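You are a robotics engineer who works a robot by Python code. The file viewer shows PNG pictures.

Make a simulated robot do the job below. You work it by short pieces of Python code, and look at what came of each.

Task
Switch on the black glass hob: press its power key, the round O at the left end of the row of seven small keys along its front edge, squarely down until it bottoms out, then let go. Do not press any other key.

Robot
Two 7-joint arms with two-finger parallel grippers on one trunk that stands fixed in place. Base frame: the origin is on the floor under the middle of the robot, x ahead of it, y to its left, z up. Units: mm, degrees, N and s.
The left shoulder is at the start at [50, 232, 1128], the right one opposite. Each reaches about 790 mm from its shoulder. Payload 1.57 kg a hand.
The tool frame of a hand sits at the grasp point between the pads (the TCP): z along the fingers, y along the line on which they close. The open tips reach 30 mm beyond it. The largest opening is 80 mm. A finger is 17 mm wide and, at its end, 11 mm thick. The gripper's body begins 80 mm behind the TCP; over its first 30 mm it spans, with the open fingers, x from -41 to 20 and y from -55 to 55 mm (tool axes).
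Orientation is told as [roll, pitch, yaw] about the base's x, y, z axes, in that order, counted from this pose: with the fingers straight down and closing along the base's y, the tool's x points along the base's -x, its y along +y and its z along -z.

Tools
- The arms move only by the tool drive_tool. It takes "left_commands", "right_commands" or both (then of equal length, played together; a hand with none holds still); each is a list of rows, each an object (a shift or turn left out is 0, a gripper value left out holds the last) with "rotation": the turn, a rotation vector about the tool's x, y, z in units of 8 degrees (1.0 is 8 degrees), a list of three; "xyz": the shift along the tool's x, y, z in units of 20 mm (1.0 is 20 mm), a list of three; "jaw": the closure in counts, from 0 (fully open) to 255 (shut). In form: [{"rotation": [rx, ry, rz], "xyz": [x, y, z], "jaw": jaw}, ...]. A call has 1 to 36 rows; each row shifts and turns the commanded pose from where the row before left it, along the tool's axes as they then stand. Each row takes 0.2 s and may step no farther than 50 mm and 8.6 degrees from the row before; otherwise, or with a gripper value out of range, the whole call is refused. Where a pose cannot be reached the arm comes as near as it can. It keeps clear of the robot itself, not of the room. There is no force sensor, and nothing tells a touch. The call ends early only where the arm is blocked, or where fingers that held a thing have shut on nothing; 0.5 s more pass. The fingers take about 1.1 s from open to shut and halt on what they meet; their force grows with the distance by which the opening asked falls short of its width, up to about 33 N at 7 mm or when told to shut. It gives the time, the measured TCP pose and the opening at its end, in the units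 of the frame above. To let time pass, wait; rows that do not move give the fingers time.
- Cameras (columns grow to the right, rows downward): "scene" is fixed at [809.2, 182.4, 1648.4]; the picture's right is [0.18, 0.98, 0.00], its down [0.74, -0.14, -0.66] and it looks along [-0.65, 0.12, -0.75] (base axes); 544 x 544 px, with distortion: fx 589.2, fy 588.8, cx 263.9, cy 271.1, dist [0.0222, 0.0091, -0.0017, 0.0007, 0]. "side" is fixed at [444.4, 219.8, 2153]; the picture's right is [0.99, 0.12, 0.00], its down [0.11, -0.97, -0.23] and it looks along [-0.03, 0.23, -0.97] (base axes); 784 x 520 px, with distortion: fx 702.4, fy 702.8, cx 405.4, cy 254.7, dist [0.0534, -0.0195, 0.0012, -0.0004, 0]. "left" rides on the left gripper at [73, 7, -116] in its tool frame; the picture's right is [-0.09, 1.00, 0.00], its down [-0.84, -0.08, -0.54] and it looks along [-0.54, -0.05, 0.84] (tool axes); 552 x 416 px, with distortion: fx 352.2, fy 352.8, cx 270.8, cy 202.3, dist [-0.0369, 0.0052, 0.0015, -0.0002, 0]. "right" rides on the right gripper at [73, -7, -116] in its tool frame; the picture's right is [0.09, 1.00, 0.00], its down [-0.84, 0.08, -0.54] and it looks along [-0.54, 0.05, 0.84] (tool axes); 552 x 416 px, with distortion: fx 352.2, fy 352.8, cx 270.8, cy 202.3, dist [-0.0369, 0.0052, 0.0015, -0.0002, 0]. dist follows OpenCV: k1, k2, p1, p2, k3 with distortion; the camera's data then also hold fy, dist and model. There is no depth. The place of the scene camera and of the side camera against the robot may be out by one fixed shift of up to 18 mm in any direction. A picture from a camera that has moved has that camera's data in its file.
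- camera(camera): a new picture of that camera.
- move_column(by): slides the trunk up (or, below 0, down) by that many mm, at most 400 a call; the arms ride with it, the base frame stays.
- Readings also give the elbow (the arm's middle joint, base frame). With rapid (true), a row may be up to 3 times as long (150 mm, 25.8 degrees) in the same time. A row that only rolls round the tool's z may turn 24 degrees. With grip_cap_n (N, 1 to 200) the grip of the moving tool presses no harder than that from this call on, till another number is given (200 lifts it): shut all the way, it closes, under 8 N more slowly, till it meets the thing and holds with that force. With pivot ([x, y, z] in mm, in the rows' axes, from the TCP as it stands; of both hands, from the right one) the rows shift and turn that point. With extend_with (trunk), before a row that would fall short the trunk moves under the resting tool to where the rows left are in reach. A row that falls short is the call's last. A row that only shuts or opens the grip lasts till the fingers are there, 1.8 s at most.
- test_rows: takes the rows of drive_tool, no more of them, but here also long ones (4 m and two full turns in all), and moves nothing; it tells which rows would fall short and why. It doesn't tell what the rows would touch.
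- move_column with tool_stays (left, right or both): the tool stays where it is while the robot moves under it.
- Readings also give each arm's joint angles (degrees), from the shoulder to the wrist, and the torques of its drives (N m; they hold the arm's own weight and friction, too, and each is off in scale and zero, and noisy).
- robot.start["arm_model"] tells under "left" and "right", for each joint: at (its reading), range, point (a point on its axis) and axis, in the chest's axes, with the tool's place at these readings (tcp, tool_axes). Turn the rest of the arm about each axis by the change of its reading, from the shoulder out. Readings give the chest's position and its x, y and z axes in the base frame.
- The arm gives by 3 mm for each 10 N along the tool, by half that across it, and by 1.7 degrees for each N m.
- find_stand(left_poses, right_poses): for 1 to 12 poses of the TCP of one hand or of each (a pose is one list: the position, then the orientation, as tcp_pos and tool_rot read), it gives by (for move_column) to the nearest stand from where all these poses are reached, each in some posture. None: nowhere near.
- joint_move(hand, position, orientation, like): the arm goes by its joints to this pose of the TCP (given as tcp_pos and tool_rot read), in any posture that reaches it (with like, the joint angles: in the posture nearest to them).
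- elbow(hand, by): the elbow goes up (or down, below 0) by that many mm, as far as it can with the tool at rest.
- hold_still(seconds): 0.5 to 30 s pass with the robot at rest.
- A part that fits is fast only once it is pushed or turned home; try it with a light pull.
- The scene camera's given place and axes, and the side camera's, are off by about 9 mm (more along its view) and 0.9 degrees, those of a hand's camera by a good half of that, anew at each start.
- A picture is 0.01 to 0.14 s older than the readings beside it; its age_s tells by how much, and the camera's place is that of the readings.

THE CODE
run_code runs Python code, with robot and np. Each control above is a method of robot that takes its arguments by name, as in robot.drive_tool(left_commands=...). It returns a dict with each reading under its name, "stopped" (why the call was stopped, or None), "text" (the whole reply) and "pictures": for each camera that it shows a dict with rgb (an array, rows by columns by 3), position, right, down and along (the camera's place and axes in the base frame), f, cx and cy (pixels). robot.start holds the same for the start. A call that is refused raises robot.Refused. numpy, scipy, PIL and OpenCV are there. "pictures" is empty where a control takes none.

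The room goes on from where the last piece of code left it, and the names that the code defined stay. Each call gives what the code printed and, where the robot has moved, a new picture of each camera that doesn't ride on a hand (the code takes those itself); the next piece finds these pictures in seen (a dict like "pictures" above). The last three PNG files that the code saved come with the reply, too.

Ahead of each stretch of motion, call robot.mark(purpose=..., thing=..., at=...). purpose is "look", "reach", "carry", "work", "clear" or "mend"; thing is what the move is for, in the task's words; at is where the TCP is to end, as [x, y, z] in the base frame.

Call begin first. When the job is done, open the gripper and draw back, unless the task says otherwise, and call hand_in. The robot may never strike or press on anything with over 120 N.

Request:
begin()

```text
The code runs in /workdir/runs/start0.
time: 0.0
left_tcp_pos: [252.3, 324.5, 1214.9]
left_tool_rot: [-0.1, -0.1, 0.0]
left_finger_gap: 80.0
left_joint angles: [10.1, 125.1, 31.9, 108.6, -39.4, 111.3, -143.8]
left_joint torques: [3.03, 6.8, 3.93, -4.73, 0.04, 0.03, -0.02]
left_elbow: [35.1, 466.2, 1307.1]
right_tcp_pos: [346.0, 34.4, 1228.9]
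right_tool_rot: [0.0, 0.0, 0.0]
right_finger_gap: 79.9
right_joint angles: [126.5, -0.2, -74.5, 67.3, -59.0, 115.2, -100.3]
right_joint torques: [10.4, 2.59, 5.27, -3.04, -0.09, 0.07, 0.01]
right_elbow: [284.5, -212.5, 1308.1]
trunk travel left (down, up): [-297.0, 146.0]
chest position: [-0.3, 0.3, 1129.1]
chest axes: [[1.0, -0.0002, 0.0], [0.0002, 1.0, 0.0], [0.0, 0.0, 1.0]]
at 0 s; pictures: scene, side
```

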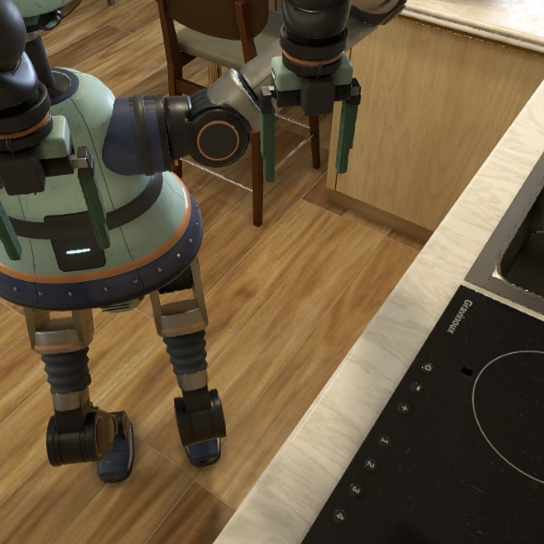

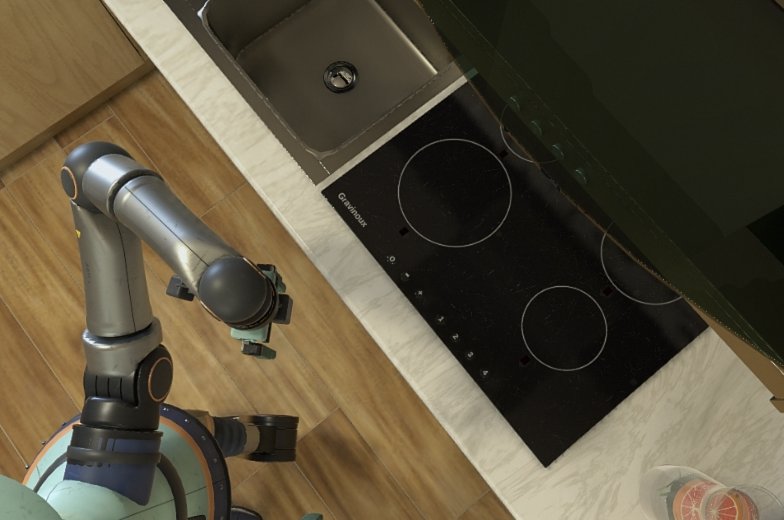

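```python
from PIL import Image
import cv2
print(robot.start.keys())
for k,v in robot.start['pictures'].items():
    print(k,{a:b for a,b in v.items() if a!='rgb'})
print(robot.start['arm_model'])
P=robot.start['pictures']
def crop(p,box,s,name):
    im=Image.fromarray(p['rgb']).crop(box); im=im.resize((im.width*s,im.height*s),Image.BICUBIC); im.save(name)
crop(P['scene'],(320,340,460,540),5,'a.png')
crop(P['side'],(370,240,510,390),6,'b.png')
r=robot.camera(camera='left'); print(r['text']); L0=r['pictures']['left']
Image.fromarray(L0['rgb']).save('c.png')
```

```text
dict_keys(['stopped', 'text', 'time', 'left_tcp_pos', 'left_tool_rot', 'left_finger_gap', 'left_joint angles', 'left_joint torques', 'left_elbow', 'right_tcp_pos', 'right_tool_rot', 'right_finger_gap', 'right_joint angles', 'right_joint torques', 'right_elbow', 'trunk travel left (down, up)', 'chest position', 'chest axes', 'pictures', 'arm_model'])
scene {'position': array([ 809.2,  182.4, 1648.4]), 'right': array([0.184 , 0.9829, 0.    ]), 'down': array([ 0.7367, -0.1379, -0.662 ]), 'along': array([-0.6507,  0.1218, -0.7495]), 'f': 589.2, 'cx': 263.9, 'cy': 271.1, 'fy': 588.8, 'dist': array([ 0.0222,  0.0091, -0.0017,  0.0007,  0.    ]), 'model': 'radial', 'age_s': 0.066}
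right {'position': array([ 271.9,   28.2, 1344. ]), 'right': array([-9.110e-02,  9.959e-01, -1.000e-04]), 'down': array([0.8379, 0.0767, 0.5403]), 'along': array([ 0.5382,  0.0492, -0.8414]), 'f': 352.2, 'cx': 270.8, 'cy': 202.3, 'fy': 352.8, 'dist': array([-0.0369,  0.0052,  0.0015, -0.0002,  0.    ]), 'model': 'radial', 'age_s': 0.018}
left {'position': array([ 179.2,  330.1, 1329.8]), 'right': array([ 0.0919,  0.9957, -0.001 ]), 'down': array([ 0.8378, -0.0767,  0.5407]), 'along': array([ 0.5383, -0.0505, -0.8413]), 'f': 352.2, 'cx': 270.8, 'cy': 202.3, 'fy': 352.8, 'dist': array([-0.0369,  0.0052,  0.0015, -0.0002,  0.    ]), 'model': 'radial', 'age_s': 0.02}
side {'position': array([ 444.4,  219.8, 2153. ]), 'right': array([0.9934, 0.115 , 0.    ]), 'down': array([ 0.1118, -0.9661, -0.2328]), 'along': array([-0.0268,  0.2313, -0.9725]), 'f': 702.4, 'cx': 405.4, 'cy': 254.7, 'fy': 702.8, 'dist': array([ 0.0534, -0.0195,  0.0012, -0.0004,  0.    ]), 'model': 'radial', 'age_s': 0.049}
{'left': {'at': [10.12, 125.06, 31.93, 108.64, -39.41, 111.32, -143.79], 'range': [[-66.0, 170.0], [-23.0, 147.0], [-147.0, 147.0], [2.0, 144.0], [-164.0, 164.0], [-115.0, 115.0], [-172.0, 172.0]], 'point': [[50.0, 167.7, 0.0], [50.0, 232.1, 0.0], [41.1, 304.4, 50.0], [35.5, 467.1, 178.0], [107.0, 430.5, 225.7], [252.7, 324.1, 296.3], [252.7, 324.0, 241.3]], 'axis': [[0.0, -1.0, 0.0], [0.9844, 0.0, 0.1757], [0.1009, -0.8186, -0.5655], [0.6427, 0.4875, -0.591], [-0.7519, 0.5495, -0.3644], [0.59, 0.8074, 0.0003], [-0.0009, 0.0003, 1.0]], 'slides': [False, False, False, False, False, False, False], 'tcp': [252.9, 324.0, 86.3], 'tool_axes': [[-1.0, -0.001, -0.0009], [-0.001, 1.0, -0.0003], [0.0009, -0.0003, -1.0]]}, 'right': {'at': [126.47, -0.21, -74.5, 67.27, -59.0, 115.16, -100.29], 'range':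 [[-66.0, 170.0], [-23.0, 147.0], [-147.0, 147.0], [2.0, 144.0], [-164.0, 164.0], [-115.0, 115.0], [-172.0, 172.0]], 'point': [[50.0, -167.7, 0.0], [50.0, -232.1, 0.0], [121.1, -231.8, 52.5], [283.6, -211.7, 179.3], [314.4, -137.9, 227.5], [345.7, 34.6, 310.0], [345.8, 34.6, 255.0]], 'axis': [[0.0, -1.0, 0.0], [0.5943, 0.0, -0.8042], [0.8042, 0.0037, 0.5943], [-0.5719, -0.2672, 0.7755], [0.1616, 0.8902, 0.4259], [-0.9839, 0.1786, -0.0001], [0.0002, 0.0008, -1.0]], 'slides': [False, False, False, False, False, False, False], 'tcp': [345.8, 34.8, 100.0], 'tool_axes': [[-1.0, 0.0, -0.0002], [0.0, 1.0, 0.0008], [0.0002, 0.0008, -1.0]]}}
taken
at 0 s; pictures: a.png, b.png, c.png
```

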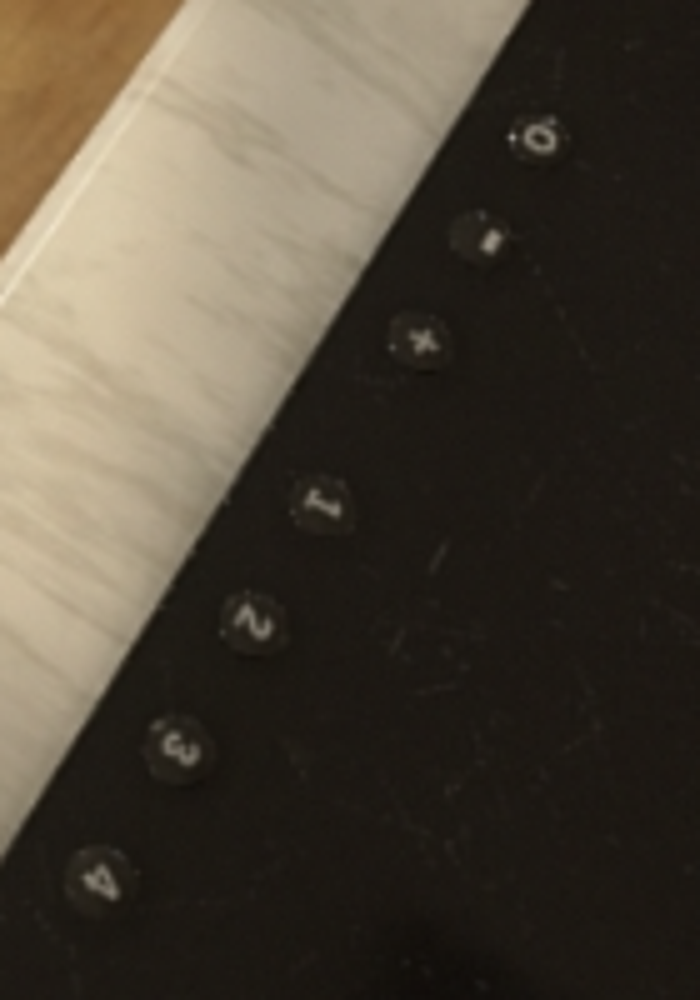

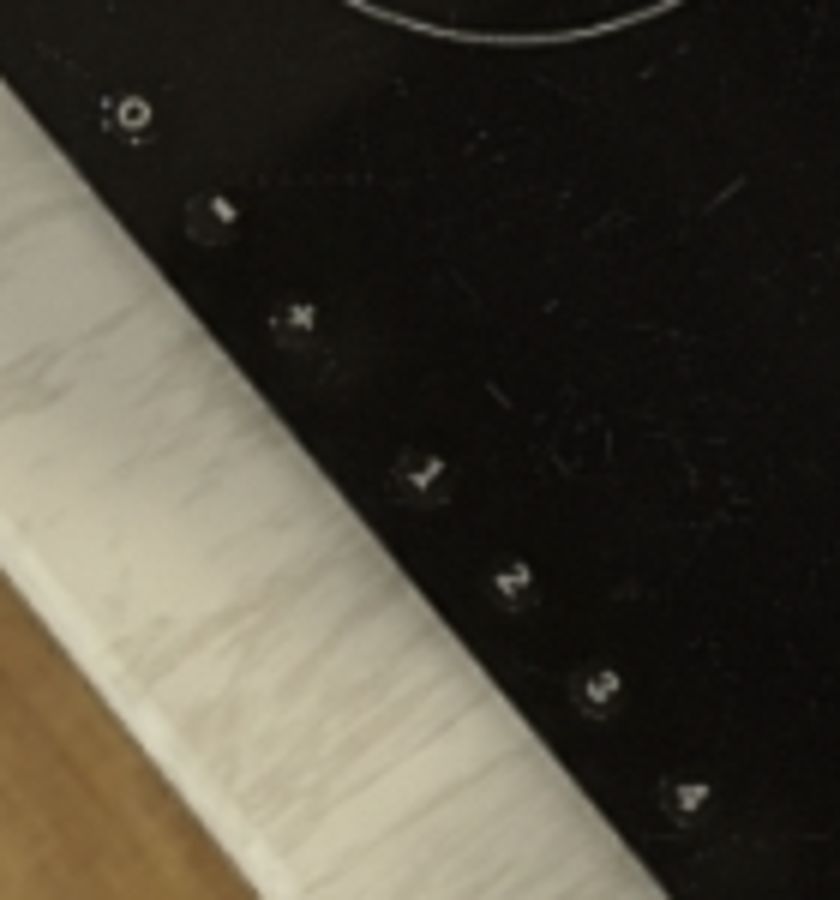

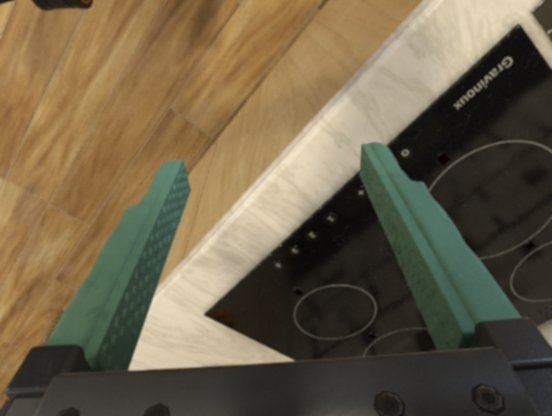

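```python
def K(p): return np.array([[p['f'],0,p['cx']],[0,p['fy'],p['cy']],[0,0,1.]])
def Rc(p): return np.array([p['right'],p['down'],p['along']]).T
def ray(p,uv):
    n=cv2.undistortPoints(np.array([[uv]],float),K(p),np.array(p['dist'],float))[0,0]
    d=Rc(p)@np.array([n[0],n[1],1]); return np.array(p['position'],float),d/np.linalg.norm(d)
def proj(p,X):
    Xc=(np.atleast_2d(X)-p['position'])@Rc(p)
    return cv2.projectPoints(Xc.astype(float),np.zeros(3),np.zeros(3),K(p),np.array(p['dist'],float))[0][:,0]
def tri(rs):
    A=np.zeros((3,3));b=np.zeros(3)
    for o,d in rs:
        M=np.eye(3)-np.outer(d,d);A+=M;b+=M@o
    X=np.linalg.solve(A,b)
    return X,[round(float(np.linalg.norm(np.cross(X-o,d))),1) for o,d in rs]
def onz(p,uv,z):
    o,d=ray(p,uv); return o+d*(z-o[2])/d[2]
sc=np.array([(539,138),(490,242),(424,342),(323,503),(254,623),(180,750),(102,881)])/5+[320,340]-0.5+0.1
sd=np.array([(134,113),(223,209),(302,317),(426,473),(513,579),(603,686),(691,796)])/6+[370,240]-0.5+1/12
for a,b in zip(sc,sd):
    print(tri([ray(P['scene'],a),ray(P['side'],b)]))
crop(L0,(260,120,460,290),5,'a.png')
r=robot.camera(camera='right'); R0=r['pictures']['right']
crop(R0,(0,0,552,416),2,'b.png')
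crop(P['side'],(0,0,784,520),2,'c.png')
```

```text
(array([385.7921185 , 510.07992023, 891.59814624]), [0.1, 0.1])
(array([416.40488864, 483.43491432, 891.00511383]), [0.1, 0.1])
(array([444.17598709, 452.94307182, 892.1810731 ]), [0.4, 0.4])
(array([486.28307695, 409.30567735, 893.76282779]), [0.0, 0.0])
(array([515.33571124, 380.63545326, 893.88545572]), [0.1, 0.1])
(array([544.74758528, 351.76240433, 895.18285539]), [0.4, 0.4])
(array([573.26076043, 322.78931929, 897.13095369]), [0.2, 0.2])
at 0 s; pictures: a.png, b.png, c.png
```

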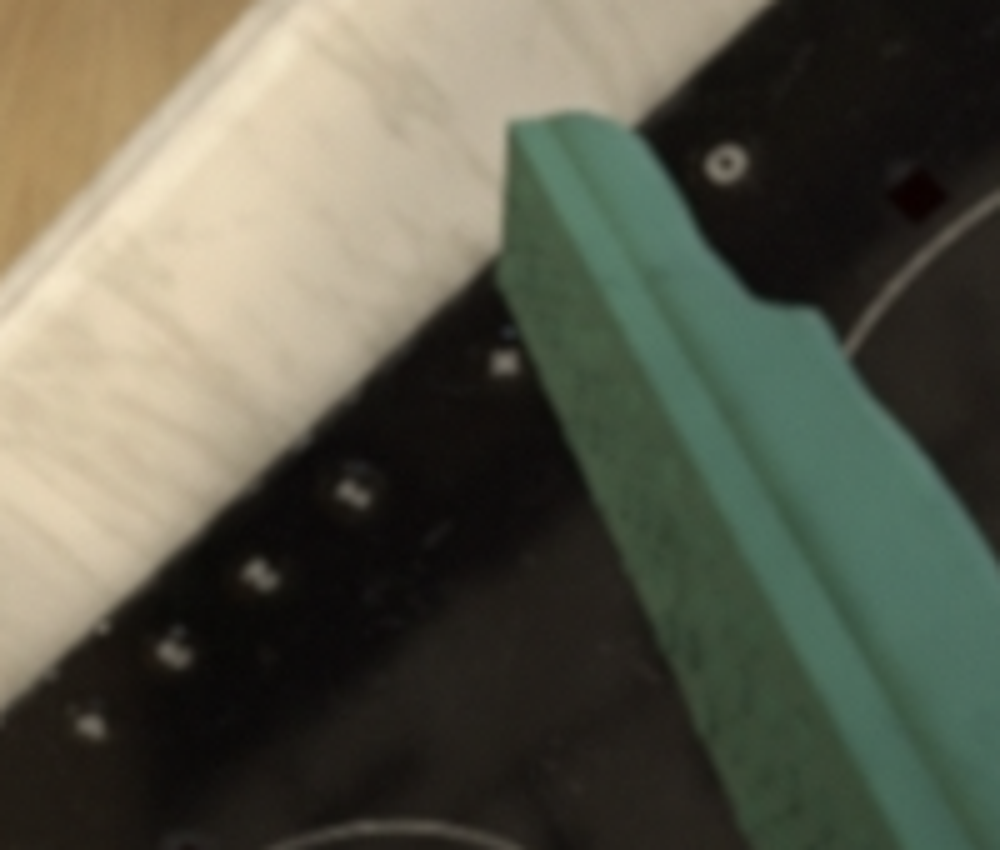

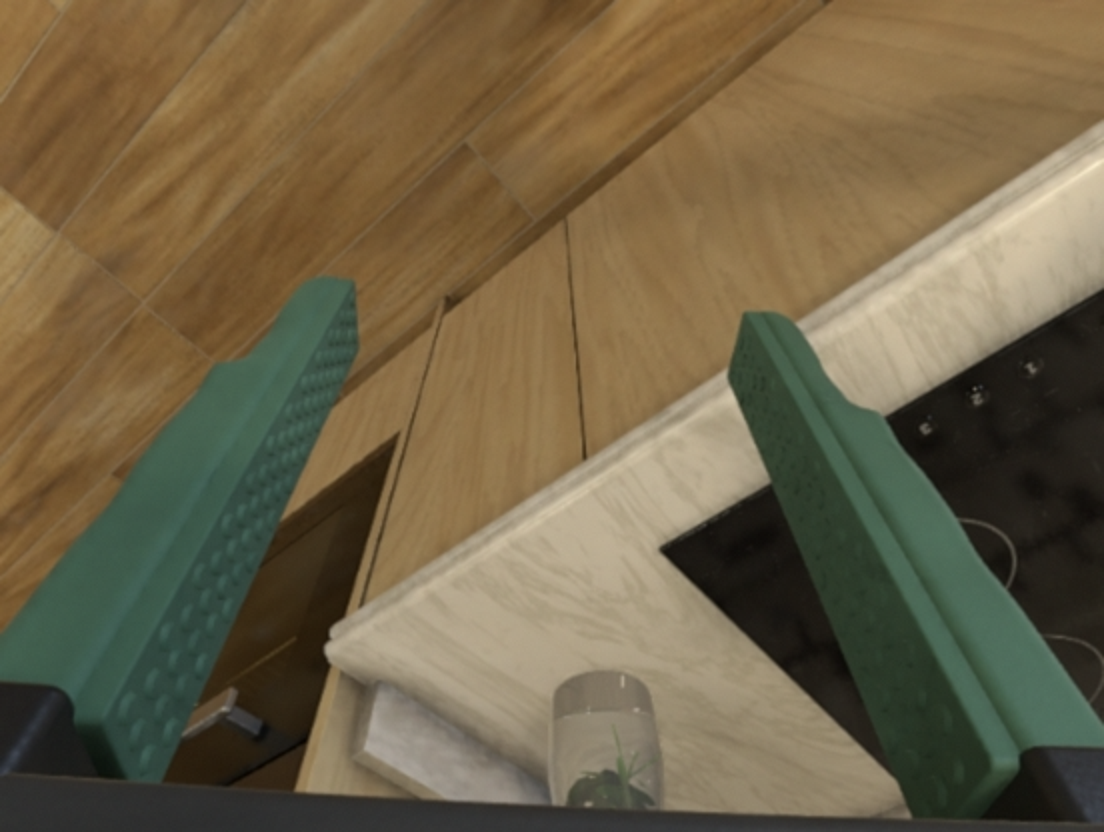

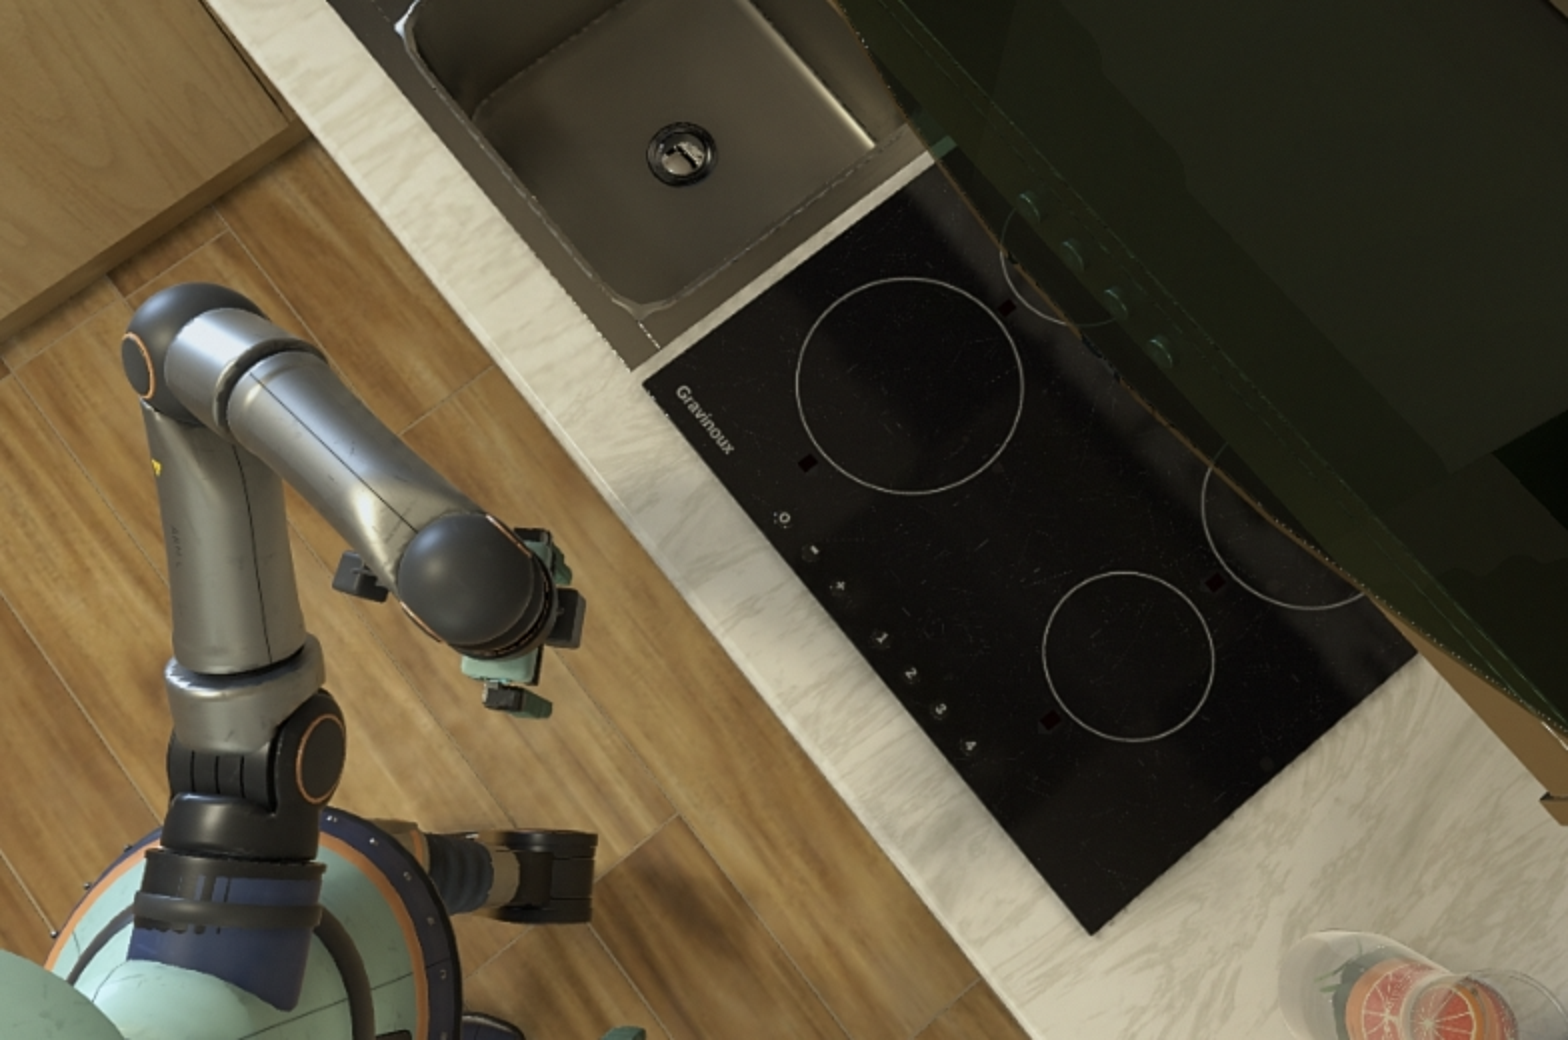

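```python
lf={0:(726,163),2:(504,362),3:(352,492),4:(260,574),5:(174,652),6:(91,724)}
lf={k:np.array(v)/5+[260,120]-0.4 for k,v in lf.items()}
rt={3:(1031,368),4:(977,396),5:(926,427)}
rt={k:np.array(v)/2-0.25 for k,v in rt.items()}
for k in lf:
    print(k,'L+sc',tri([ray(L0,lf[k]),ray(P['scene'],sc[k])]),'L+sd',tri([ray(L0,lf[k]),ray(P['side'],sd[k])]))
    if k in rt: print('   L+R',tri([ray(L0,lf[k]),ray(R0,rt[k])]))
    print('   ',onz(L0,lf[k],900))
print({a:b for a,b in L0.items() if a!='rgb'})
# key size
for uv in [(507,138),(571,138),(539,108),(539,170)]:
    print(onz(P['scene'],np.array(uv)/5+[320,340]-.4,892))
```

```text
0 L+sc (array([392.44617378, 497.64759746, 901.3229868 ]), [7.7, 7.7]) L+sd (array([388.62959093, 498.27853076, 902.86996978]), [9.1, 9.1])
    [391.2790787  489.96531152 900.        ]
2 L+sc (array([449.41742297, 441.08425105, 902.17212464]), [8.2, 8.2]) L+sd (array([444.82577643, 440.91385799, 906.16217217]), [9.0, 9.0])
    [448.44554036 433.22627822 900.        ]
3 L+sc (array([490.08391499, 397.72981685, 903.3670872 ]), [8.4, 8.4]) L+sd (array([485.63544686, 398.01495951, 907.57901174]), [9.1, 9.1])
   L+R (array([475.71900231, 387.36432948, 924.02669557]), [2.6, 2.6])
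    [489.9787546 389.8486343 900.       ]
4 L+sc (array([518.33560987, 369.53535059, 903.35213914]), [8.4, 8.4]) L+sd (array([513.84387459, 369.90861331, 907.76761368]), [9.0, 9.0])
   L+R (array([503.07665438, 360.45371142, 922.41393124]), [1.9, 1.9])
    [518.39049557 361.53188321 900.        ]
5 L+sc (array([546.64025525, 341.29966649, 903.57857605]), [8.2, 8.2]) L+sd (array([542.6920226 , 342.02982028, 907.52598671]), [8.8, 8.8])
   L+R (array([532.13265683, 333.87119438, 921.54400067]), [2.7, 2.7])
    [547.1866019  333.39079507 900.        ]
6 L+sc (array([574.09999941, 312.95128801, 904.09179993]), [8.3, 8.3]) L+sd (array([570.69613483, 313.56078247, 907.47191265]), [8.7, 8.7])
    [575.32463279 304.63997645 900.        ]
{'position': array([ 179.2,  330.1, 1329.8]), 'right': array([ 0.0919,  0.9957, -0.001 ]), 'down': array([ 0.8378, -0.0767,  0.5407]), 'along': array([ 0.5383, -0.0505, -0.8413]), 'f': 352.2, 'cx': 270.8, 'cy': 202.3, 'fy': 352.8, 'dist': array([-0.0369,  0.0052,  0.0015, -0.0002,  0.    ]), 'model': 'radial', 'age_s': 0.02}
[384.31288095 500.67073942 892.        ]
[387.78506669 519.39442789 892.        ]
[376.04465516 513.88551784 892.        ]
[396.54825394 505.99222285 892.        ]
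at 0 s; pictures: none, as the robot has not moved
```

```python
from scipy.spatial.transform import Rotation as Rot
RD=np.diag([-1.,1,-1])
def Rt(rpy): return Rot.from_euler('xyz',rpy,degrees=True).as_matrix()@RD
def rows_from(poses,p0,R0_,jaws=None):
    rows=[];p=np.array(p0,float);R=R0_
    for i,(q,Q) in enumerate(poses):
        row={'xyz':(R.T@(q-p)/20).tolist(),'rotation':(Rot.from_matrix(R.T@Q).as_rotvec(degrees=True)/8).tolist()}
        if jaws is not None: row['jaw']=int(jaws[i])
        rows.append(row);p=q;R=Q
    return rows
def ease(n): 
    t=np.arange(1,n+1)/n; return t*t*(3-2*t)
p0=np.array(robot.start['left_tcp_pos']);r0=np.array(robot.start['left_tool_rot'])
def plan(yaw,p1,n=12):
    c=np.array([p1[0]-15,p1[1]-18,p1[2]+110])
    s=ease(n)
    poses=[((1-u)**2*p0+2*u*(1-u)*c+u*u*p1,Rt(r0*(1-u)+u*np.array([0,0,yaw]))) for u in s]
    return rows_from(poses,p0,Rt(r0),np.minimum(255,np.arange(1,n+1)*255/8))
p1=np.array([390,492,1030.])
for yaw in (0,45):
    rows=plan(yaw,p1)
    print(yaw,robot.test_rows(left_commands=rows+[{'xyz':[0,0,2]}]*3)['text'])
```

```text
0 every row is in reach
45 every row is in reach
at 0 s; pictures: scene, side
```

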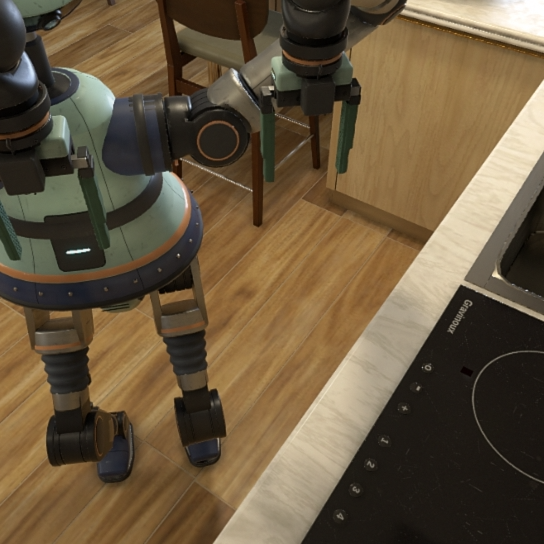

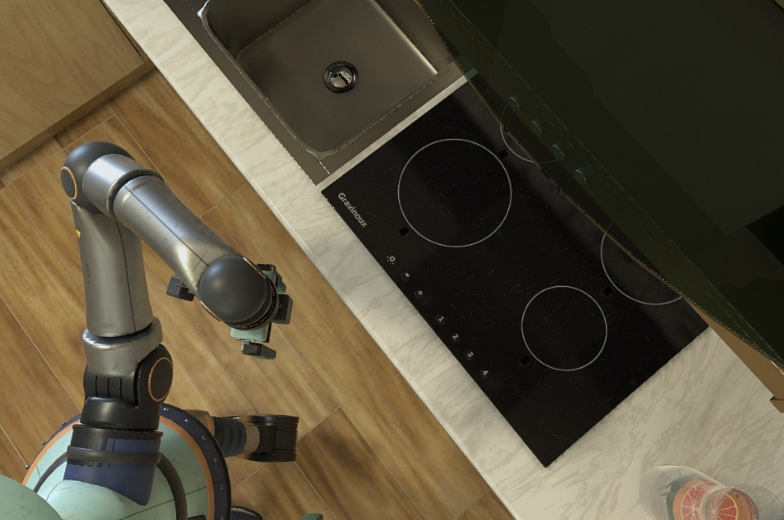

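```python
p1=np.array([388,492,1025.])
rows=plan(45,p1)
robot.mark(purpose='reach',thing='power key O of the hob',at=p1.tolist())
r1=robot.drive_tool(left_commands=rows);print(r1['text'])
r=robot.camera(camera='left');L1=r['pictures']['left']
crop(L1,(0,0,552,416),2,'a.png')
print({a:b for a,b in L1.items() if a!='rgb'})
```

```text
time: 2.9
left_tcp_pos: [388.9, 490.6, 1022.9]
left_tool_rot: [0.1, 0.1, 45.4]
left_finger_gap: 0.0
left_joint angles: [-16.4, 114.6, 13.5, 89.5, -66.4, 86.4, -129.5]
left_joint torques: [7.27, 9.64, 5.49, -2.79, -0.05, -0.03, 0.03]
left_elbow: [103.0, 499.2, 1244.8]
right_tcp_pos: [346.0, 34.4, 1228.9]
right_tool_rot: [0.0, 0.0, 0.0]
right_finger_gap: 79.9
right_joint angles: [126.5, -0.2, -74.5, 67.3, -59.0, 115.2, -100.3]
right_joint torques: [10.39, 2.29, 5.01, -2.97, -0.07, 0.05, -0.03]
right_elbow: [284.5, -212.5, 1308.1]
left joints allow a turn about the tool's z of: [40.0, -320.0]
trunk travel left (down, up): [-297.0, 146.0]
chest position: [-0.3, 0.3, 1129.1]
chest axes: [[1.0, 0.0, -0.0001], [0.0, 1.0, 0.0], [0.0001, 0.0, 1.0]]
{'position': array([ 332.9,  442.9, 1139.4]), 'right': array([-0.6427,  0.7662,  0.0026]), 'down': array([0.6458, 0.5399, 0.5399]), 'along': array([ 0.4123,  0.3486, -0.8417]), 'f': 352.2, 'cx': 270.8, 'cy': 202.3, 'fy': 352.8, 'dist': array([-0.0369,  0.0052,  0.0015, -0.0002,  0.    ]), 'model': 'radial', 'age_s': 0.042}
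at 3 s; pictures: scene, side, a.png
```

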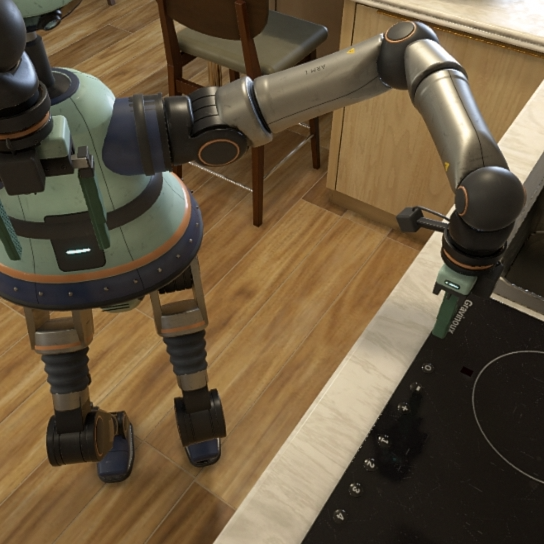

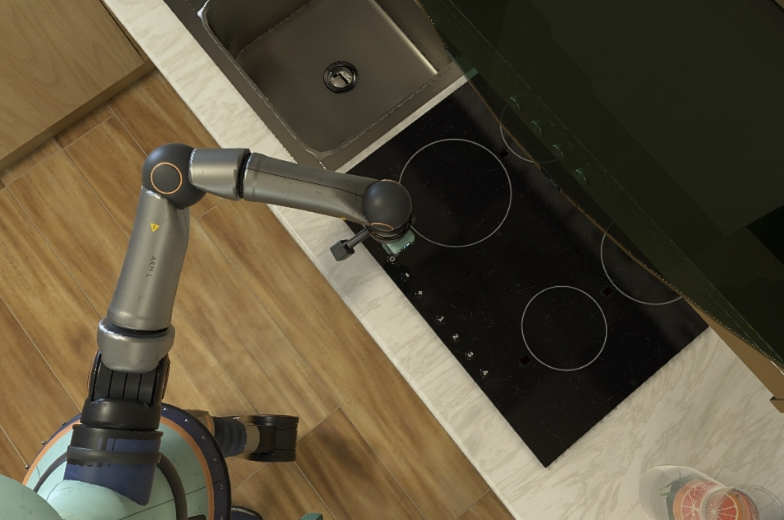

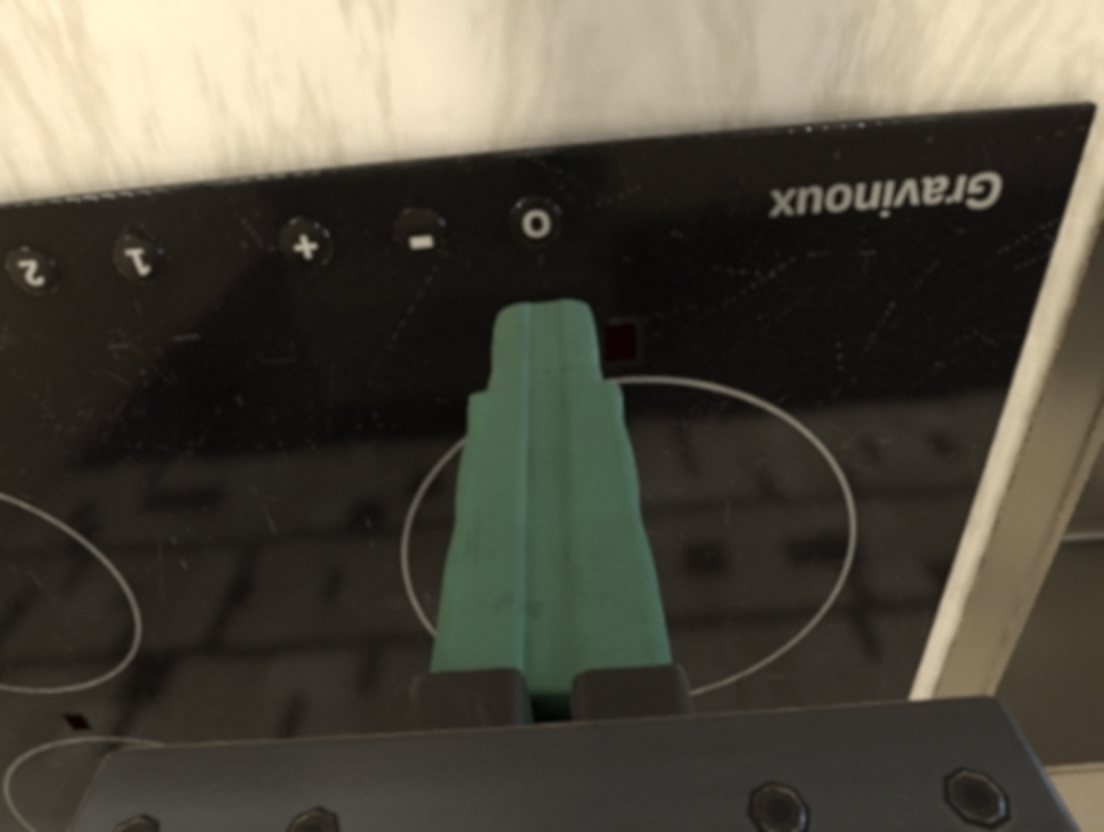

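```python
S1=seen
r=robot.camera(camera='left');L1b=r['pictures']['left'];print(r.keys());print(L1b['position'])
def cropg(p,box,s,name,g=0.6):
    a=(255*(p['rgb']/255.)**g).astype(np.uint8)
    im=Image.fromarray(a).crop(box); im=im.resize((im.width*s,im.height*s),Image.BICUBIC); im.save(name)
cropg(L1b,(180,70,340,210),7,'a.png')
cropg(S1['scene'],(390,270,500,400),8,'b.png')
l1={0:(537,223),1:(421,241),2:(306,246),3:(138,262),4:(32,272)}
l1={k:np.array(v)/2-.25 for k,v in l1.items()}
for k in (0,2,3,4): print(k,tri([ray(L0,lf[k]),ray(L1,l1[k])]))
R1=Rt(r1['left_tool_rot']);t1=np.array(r1['left_tcp_pos'])
for q in [(8.5,0,30),(8.5,11,30),(8.5,-11,30),(0,0,30)]:
    print(q,proj(L1,t1+R1@q),proj(S1['scene'],t1+R1@q))
Ra=Rt(r0)
for q in [(8.5,40,30),(-8.5,40,30),(8.5,-40,30),(-8.5,-40,30)]:
    print(q,proj(L0,p0+Ra@q),proj(P['scene'],p0+Ra@q))
crop(L0,(0,0,552,416),3,'c.png')
```

```text
dict_keys(['stopped', 'text', 'taken', 'pictures'])
[ 332.9  442.9 1139.4]
0 (array([397.02341971, 494.68508039, 888.00814147]), [0.3, 0.3])
2 (array([455.73738751, 435.06129163, 890.75089907]), [1.4, 1.4])
3 (array([496.1069977 , 390.37062309, 896.0733537 ]), [2.7, 2.7])
4 (array([522.60296738, 361.80046994, 899.09071152]), [2.7, 2.7])
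(8.5, 0, 30) [[269.51383242 148.17849703]] [[424.09614743 328.2746223 ]]
(8.5, 11, 30) [[293.90452098 146.04868024]] [[427.3938627 322.8739036]]
(8.5, -11, 30) [[245.28788688 150.31804269]] [[420.75019678 333.75604298]]
(0, 0, 30) [[271.28036078 165.04913287]] [[429.93417692 331.1273058 ]]
(8.5, 40, 30) [[361.92676942 141.4830009 ]] [[323.86986619 163.32516273]]
(-8.5, 40, 30) [[360.31256468 175.33252918]] [[327.31647087 171.85104076]]
(8.5, -40, 30) [[183.84264034 156.65499872]] [[260.89502614 170.80212153]]
(-8.5, -40, 30) [[191.73218696 188.93789416]] [[263.4215765  179.55729115]]
at 3 s; pictures: a.png, b.png, c.png
```

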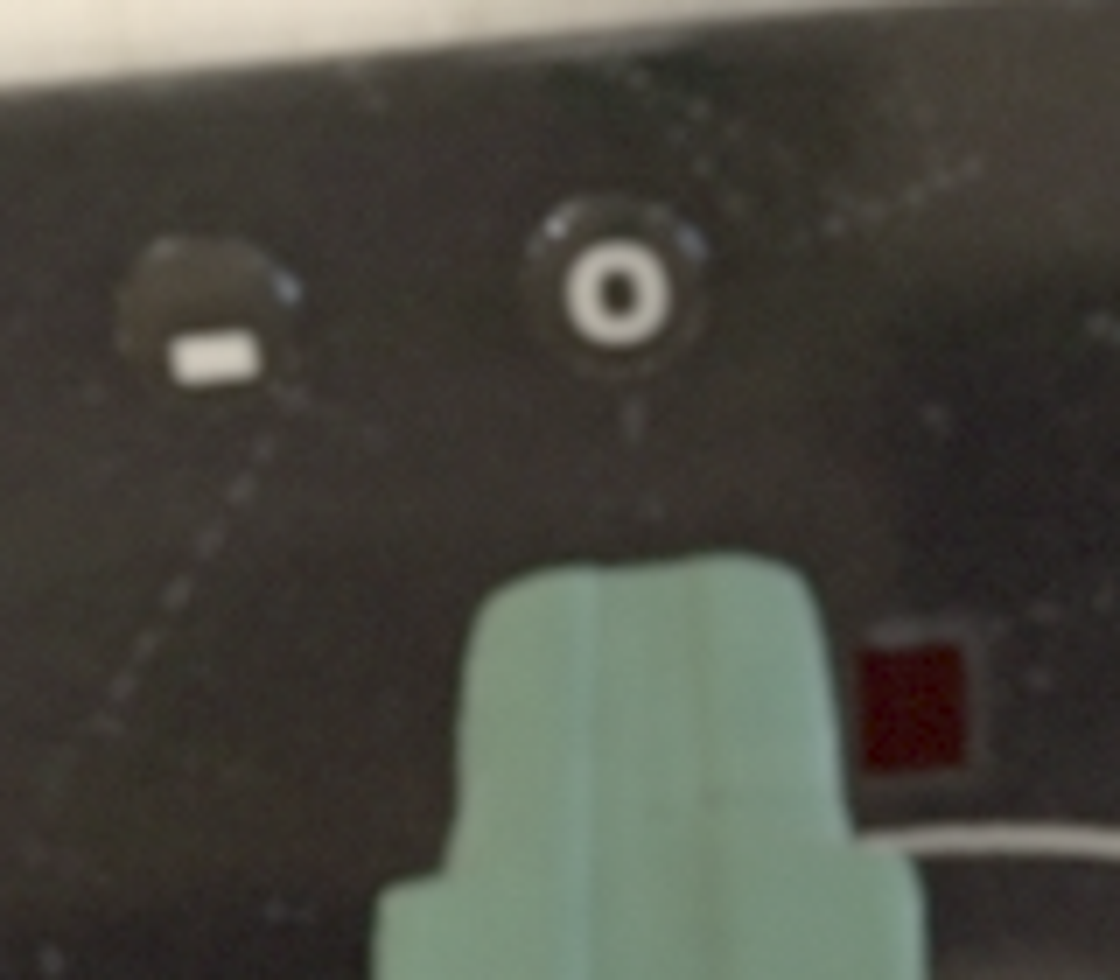

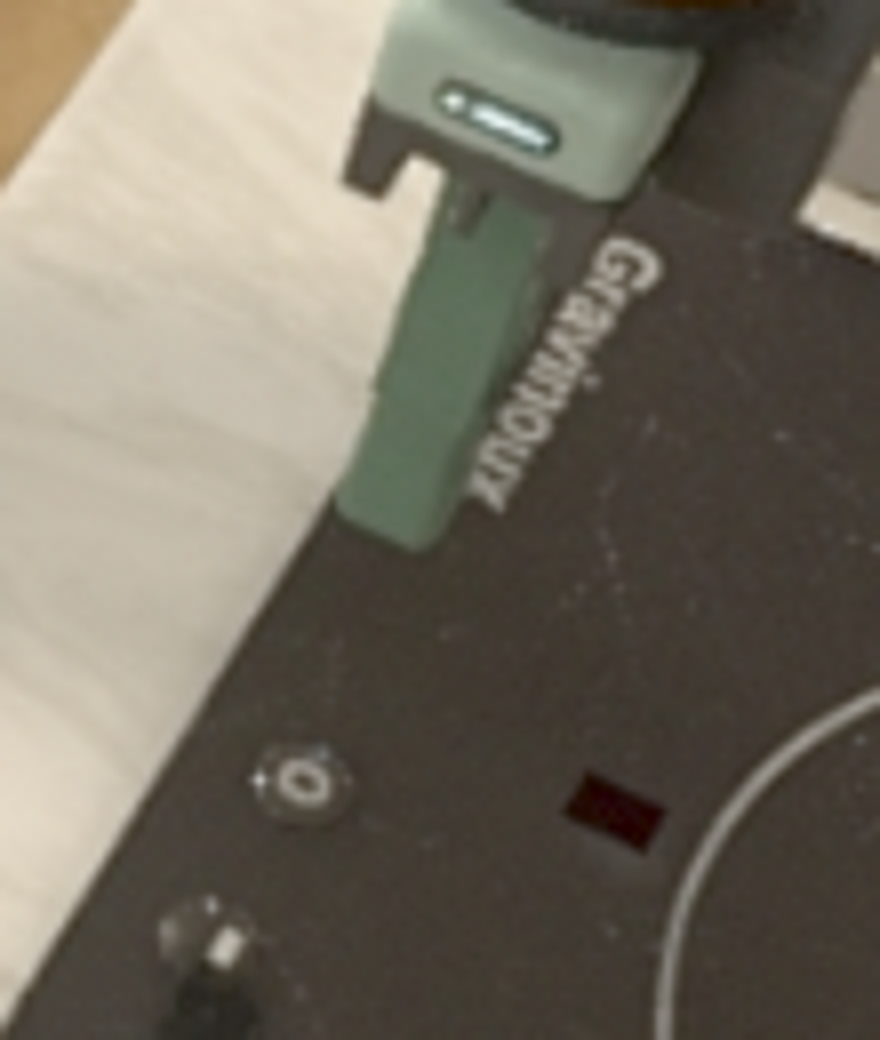

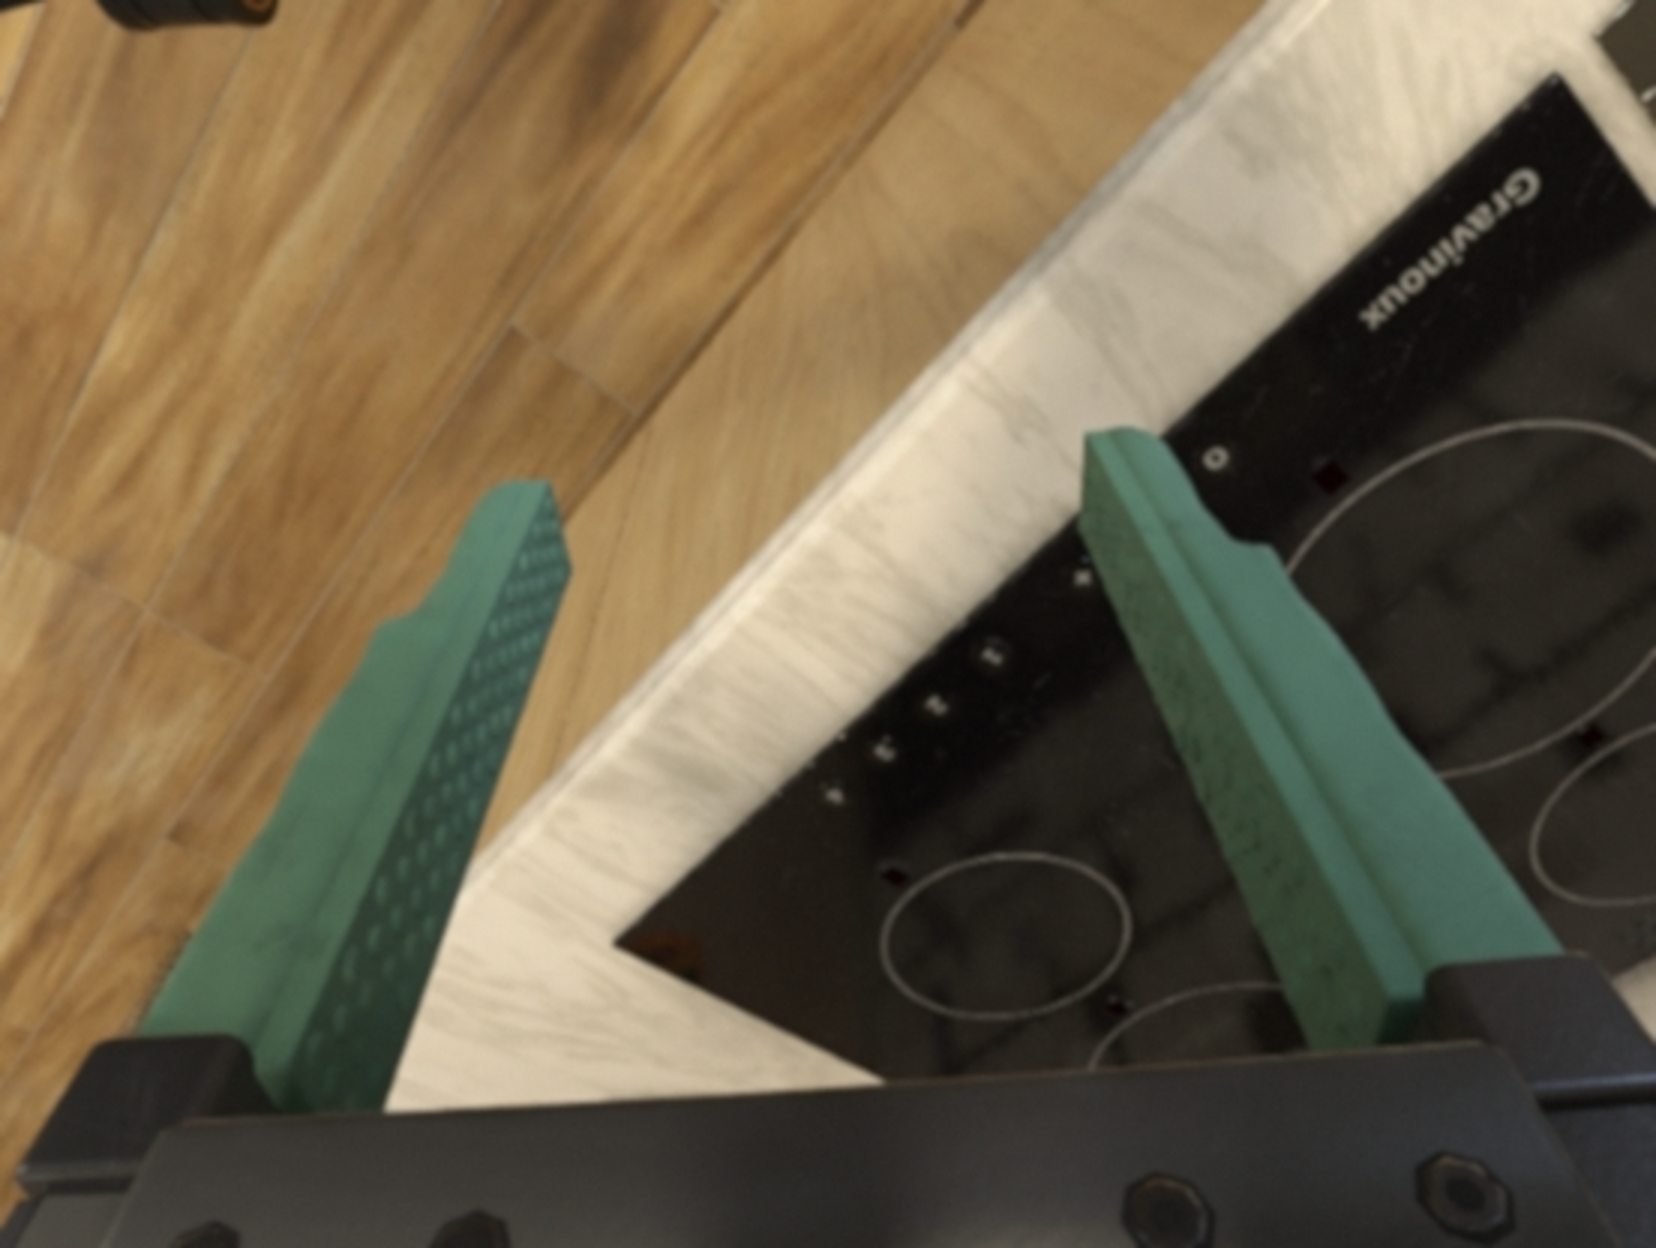

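```python
from scipy.optimize import least_squares
from scipy.ndimage import map_coordinates, gaussian_filter
def px(uv,s,o=(0,0)): return (np.array(uv,float)+.5)/s+o-.5
views={'L0':(L0,'L'),'L1':(L1,'L'),'sc':(P['scene'],'sc'),'sd':(P['side'],'sd'),'R0':(R0,'R')}
obs=[]
for k in range(7):
    obs+=[('sc',f'k{k}',sc[k],.4),('sd',f'k{k}',sd[k],.4)]
    if k in lf: obs.append(('L0',f'k{k}',lf[k],.4))
    if k in l1: obs.append(('L1',f'k{k}',l1[k] if k else px((618,293),7,(180,70)),.7 if k else .3))
    if k in rt: obs.append(('R0',f'k{k}',rt[k],.8))
obs+=[('L0','g1',px((1330,477),3),.6),('L1','g1',px((912,710),7,(180,70)),.5),('sc','g1',px((615,812),8,(390,270)),.4),('sd','g1',px((808,463),2),.6),
('L0','gc',px((1557,72),3),1),('L1','gc',px((1095,104),2),1.5),('sd','gc',px((643,383),2),1),('sc','gc',np.array([461,285.]),1.5),
('L0','g2',px((1590,738),3),.8),('sd','g2',px((1007,309),2),.7),('L0','g3',px((895,876),3),.7),('sd','g3',px((1049,720),2),.7),
('L0','g4',px((1115,1006),3),1),('sd','g4',px((1215,582),2),.7),('L1','g4',px((76,721),2),.7),
('L0','gd',px((613,942),3),1),('sd','gd',px((1093,935),2),1),('R0','gd',px((660,549),2),1),
('L0','gx',px((1374,318),3),.7),('L1','gx',px((783,204),2),.7),('sc','gx',px((492,492),8,(390,270)),.6)]
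# tool pts: view, tcp,R,toolpoint,uv,sigma
tobs=[('L0',p0,Ra,(7.8,40,30),px((1087,433),3),1.2),('L0',p0,Ra,(-7.8,40,30),px((1080,522),3),1.2),('L0',p0,Ra,(7.8,-40,30),px((548,480),3),1.2),('L0',p0,Ra,(-7.8,-40,30),px((572,572),3),1.2),
('sc',t1,R1,(8.5,-9.5,29),px((336,512),8,(390,270)),1.2),('sc',t1,R1,(-8.5,-9.5,29),px((428,556),8,(390,270)),1.2)]
cams=['L','R','sc','sd']
def adj(p,d,e=None):
    R=Rc(p);U,_,Vt=np.linalg.svd(R);R=U@Vt
    q=dict(p);q['position']=p['position']+R@d[:3];R=R@Rot.from_rotvec(d[3:6],degrees=True).as_matrix()
    if e is not None:
        q['position']=q['position']+e[:3];R=Rot.from_rotvec(e[3:],degrees=True).as_matrix()@R
    q['right'],q['down'],q['along']=R.T;return q
ringobs=[]
def solve():
    names=sorted({o[1] for o in obs});hv=[v for v in views if v[0]=='L']
    x0=[0.]*24+[897,894]
    for n in names:
        o=[o for o in obs if o[1]==n][0];x0+=list(onz(views[o[0]][0],o[2],895)[:2])
    ie=len(x0);x0+=[0.]*(6*len(hv));ir=len(x0);x0+=[490,630,100,700,410,75]
    def unpack(x):
        V={v:adj(p,x[6*cams.index(c):6*cams.index(c)+6],x[ie+6*hv.index(v):ie+6*hv.index(v)+6] if v in hv else None) for v,(p,c) in views.items()}
        X={n:np.array([x[26+2*i],x[27+2*i],x[24] if n[0]=='k' else x[25]]) for i,n in enumerate(names)}
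        return V,X
    def f(x):
        V,X=unpack(x);r=[]
        for v,n,uv,s in obs: r+=list((proj(V[v],X[n])[0]-uv)/s)
        for v,t,R,q,uv,s in tobs: r+=list((proj(V[v],t+R@np.array(q))[0]-uv)/s)
        for v,j,uvs in ringobs:
            p=V[v];n=cv2.undistortPoints(uvs[:,None,:],K(p),p['dist'])[:,0];d=np.c_[n,np.ones(len(n))]@Rc(p).T
            W=p['position']+d*((x[25]-p['position'][2])/d[:,2])[:,None]
            r+=list((np.linalg.norm(W[:,:2]-x[ir+3*j:ir+3*j+2],axis=1)-x[ir+3*j+2])/1.0)
        for i,c in enumerate(cams):
            r+=list(x[6*i:6*i+3]/(3 if i<2 else 12))+list(x[6*i+3:6*i+6]/(.4 if i<2 else .7))
        for i in range(len(hv)): r+=list(x[ie+6*i:ie+6*i+3]/.5)+list(x[ie+6*i+3:ie+6*i+6]/.1)
        r.append((x[24]-x[25]-2.5)/2)
        r+=list((x[ir:]-np.array(x0[ir:]))/1000)
        return np.array(r)
    s=least_squares(f,np.array(x0),loss='soft_l1',x_scale='jac')
    C=np.linalg.inv(s.jac.T@s.jac);sg=np.sqrt(np.diag(C));V,X=unpack(s.x)
    np.set_printoptions(precision=2,suppress=True)
    print('rms',np.sqrt(np.mean(s.fun**2)));print(s.x[:24].reshape(4,6));print('z',s.x[24:26],sg[24:26])
    i=names.index('k0');print('k0',X['k0'],sg[26+2*i:28+2*i],'k6',X['k6']);print('rings',s.x[ir:]);print(s.x[ie:ir].reshape(-1,6))
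    print('tool res',s.fun[2*len(obs):2*len(obs)+2*len(tobs)])
    return V,X,s.x,s.x[ir:]
V,X,xs,rg=solve()
def findring(v,c,rad,z):
    p=V[v];g=gaussian_filter(p['rgb'].astype(float).mean(2),.6);out=[]
    for a in np.radians(np.arange(0,360,10)):
        rr=rad+np.linspace(-9,9,73);W=np.c_[c[0]+rr*np.cos(a),c[1]+rr*np.sin(a),np.full(73,z)]
        uv=proj(p,W)
        if uv.min()<2 or (uv[:,0]>g.shape[1]-3).any() or (uv[:,1]>g.shape[0]-3).any(): continue
        I=map_coordinates(g,uv[:,::-1].T,order=3);k=I.argmax()
        if max(I[0],I[-1])>65 or I[k]-max(I[0],I[-1])<20: continue
        w=np.clip(I-(I[k]+max(I[0],I[-1]))/2,0,None);out.append((uv*w[:,None]).sum(0)/w.sum())
    return np.array(out)
z=xs[25]
ringinit=[]
for j,(c,e) in enumerate([((910,386),(1024,386)),((1129,656),(1214,656))]):
    c=onz(V['sd'],px(c,2),z);rad=np.linalg.norm(onz(V['sd'],px(e,2),z)-c);ringinit.append((c,rad))
    for v in ('L0','L1','sc','sd'):
        u=findring(v,c,rad,z);print(j,v,len(u))
        if len(u)>3: ringobs.append((v,j,u))
V,X,xs,rg=solve()
```

```text
rms 0.5008662209039347
[[-0.87 -2.29 -0.2  -0.43  0.37  0.23]
 [-1.01  0.55  5.2  -0.1  -0.6  -0.07]
 [-9.28 -0.54 -5.5   0.05 -0.36  0.01]
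 [ 0.72  8.35  6.13 -0.32  0.1   0.36]]
z [906.25 904.23] [1.51 1.71]
k0 [391.21 490.95 906.25] [0.89 0.99] k6 [574.4  307.49 906.25]
rings [490. 630. 100. 700. 410.  75.]
[[ 0.25  0.06  0.03  0.02 -0.09  0.03]
 [-0.14 -0.28 -0.05 -0.03  0.04 -0.03]]
tool res [-0.95  0.17 -0.27  1.13  0.62  0.07  0.08 -0.96 -0.34 -0.32 -0.08 -0.08]
0 L0 15
0 L1 23
0 sc 17
0 sd 36
1 L0 32
1 L1 16
1 sc 0
1 sd 36
rms 0.36728838480581416
[[-0.89 -2.27 -0.51 -0.45  0.4   0.22]
 [-0.98  0.57  5.31 -0.11 -0.58 -0.08]
 [-8.69  3.14 -5.13  0.3  -0.37  0.02]
 [ 0.94  8.33  7.07 -0.32  0.09  0.39]]
z [906.36 904.72] [1.36 1.43]
k0 [391.15 491.09 906.36] [0.79 0.81] k6 [574.34 307.62 906.36]
rings [491.7  630.3  104.01 706.52 401.05  74.  ]
[[ 0.29  0.05 -0.02  0.01 -0.06  0.01]
 [-0.17 -0.31  0.01 -0.01  0.03 -0.01]]
tool res [-1.07  0.22 -0.39  1.14  0.72  0.08  0.16 -0.97 -0.43 -0.44 -0.16 -0.21]
at 3 s; pictures: none, as the robot has not moved
```

```python
p2=np.array([390.7,491.8,951.])
RA=Rt([0,0,45])
rows=rows_from([(p1+(p2-p1)*u,RA) for u in ease(6)],p1,RA)
robot.mark(purpose='reach',thing='power key O of the hob',at=p2.tolist())
r2=robot.drive_tool(left_commands=rows);print(r2['text'])
L2=robot.camera(camera='left')['pictures']['left']
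crop(L2,(0,0,552,416),2,'a.png');cropg(L2,(180,70,340,210),7,'b.png')
for n in X: print(n,proj(adj(L2,xs[:6]),X[n])*2+.5)
```

```text
time: 4.6
left_tcp_pos: [391.0, 491.6, 950.6]
left_tool_rot: [0.1, 0.1, 45.3]
left_finger_gap: 0.0
left_joint angles: [-24.3, 111.7, 11.7, 92.3, -70.4, 76.1, -128.1]
left_joint torques: [6.86, 9.66, 6.17, -3.14, 0.12, 0.02, -0.05]
left_elbow: [113.9, 502.7, 1222.4]
right_tcp_pos: [346.0, 34.4, 1228.9]
right_tool_rot: [0.0, 0.0, 0.0]
right_finger_gap: 79.9
right_joint angles: [126.5, -0.2, -74.5, 67.3, -59.0, 115.2, -100.3]
right_joint torques: [10.43, 2.58, 5.09, -3.0, -0.08, 0.02, -0.03]
right_elbow: [284.5, -212.5, 1308.1]
left joints allow a turn about the tool's z of: [40.0, -330.0]
trunk travel left (down, up): [-297.0, 146.0]
chest position: [-0.3, 0.3, 1129.1]
chest axes: [[1.0, 0.0, 0.0001], [0.0, 1.0, 0.0], [-0.0001, 0.0, 1.0]]
g1 [[653.7  453.34]]
g2 [[651.77 851.22]]
g3 [[-292.78  571.75]]
g4 [[  1.14 853.96]]
gc [[1315.79  152.29]]
gd [[-1121.27   383.43]]
gx [[878.37 283.45]]
k0 [[544.79 308.91]]
k1 [[388.62 331.66]]
k2 [[233.23 338.63]]
k3 [[ 12.45 355.91]]
k4 [[-126.46  369.61]]
k5 [[-260.51  383.72]]
k6 [[-389.65  395.17]]
at 5 s; pictures: scene, side, a.png, b.png
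```

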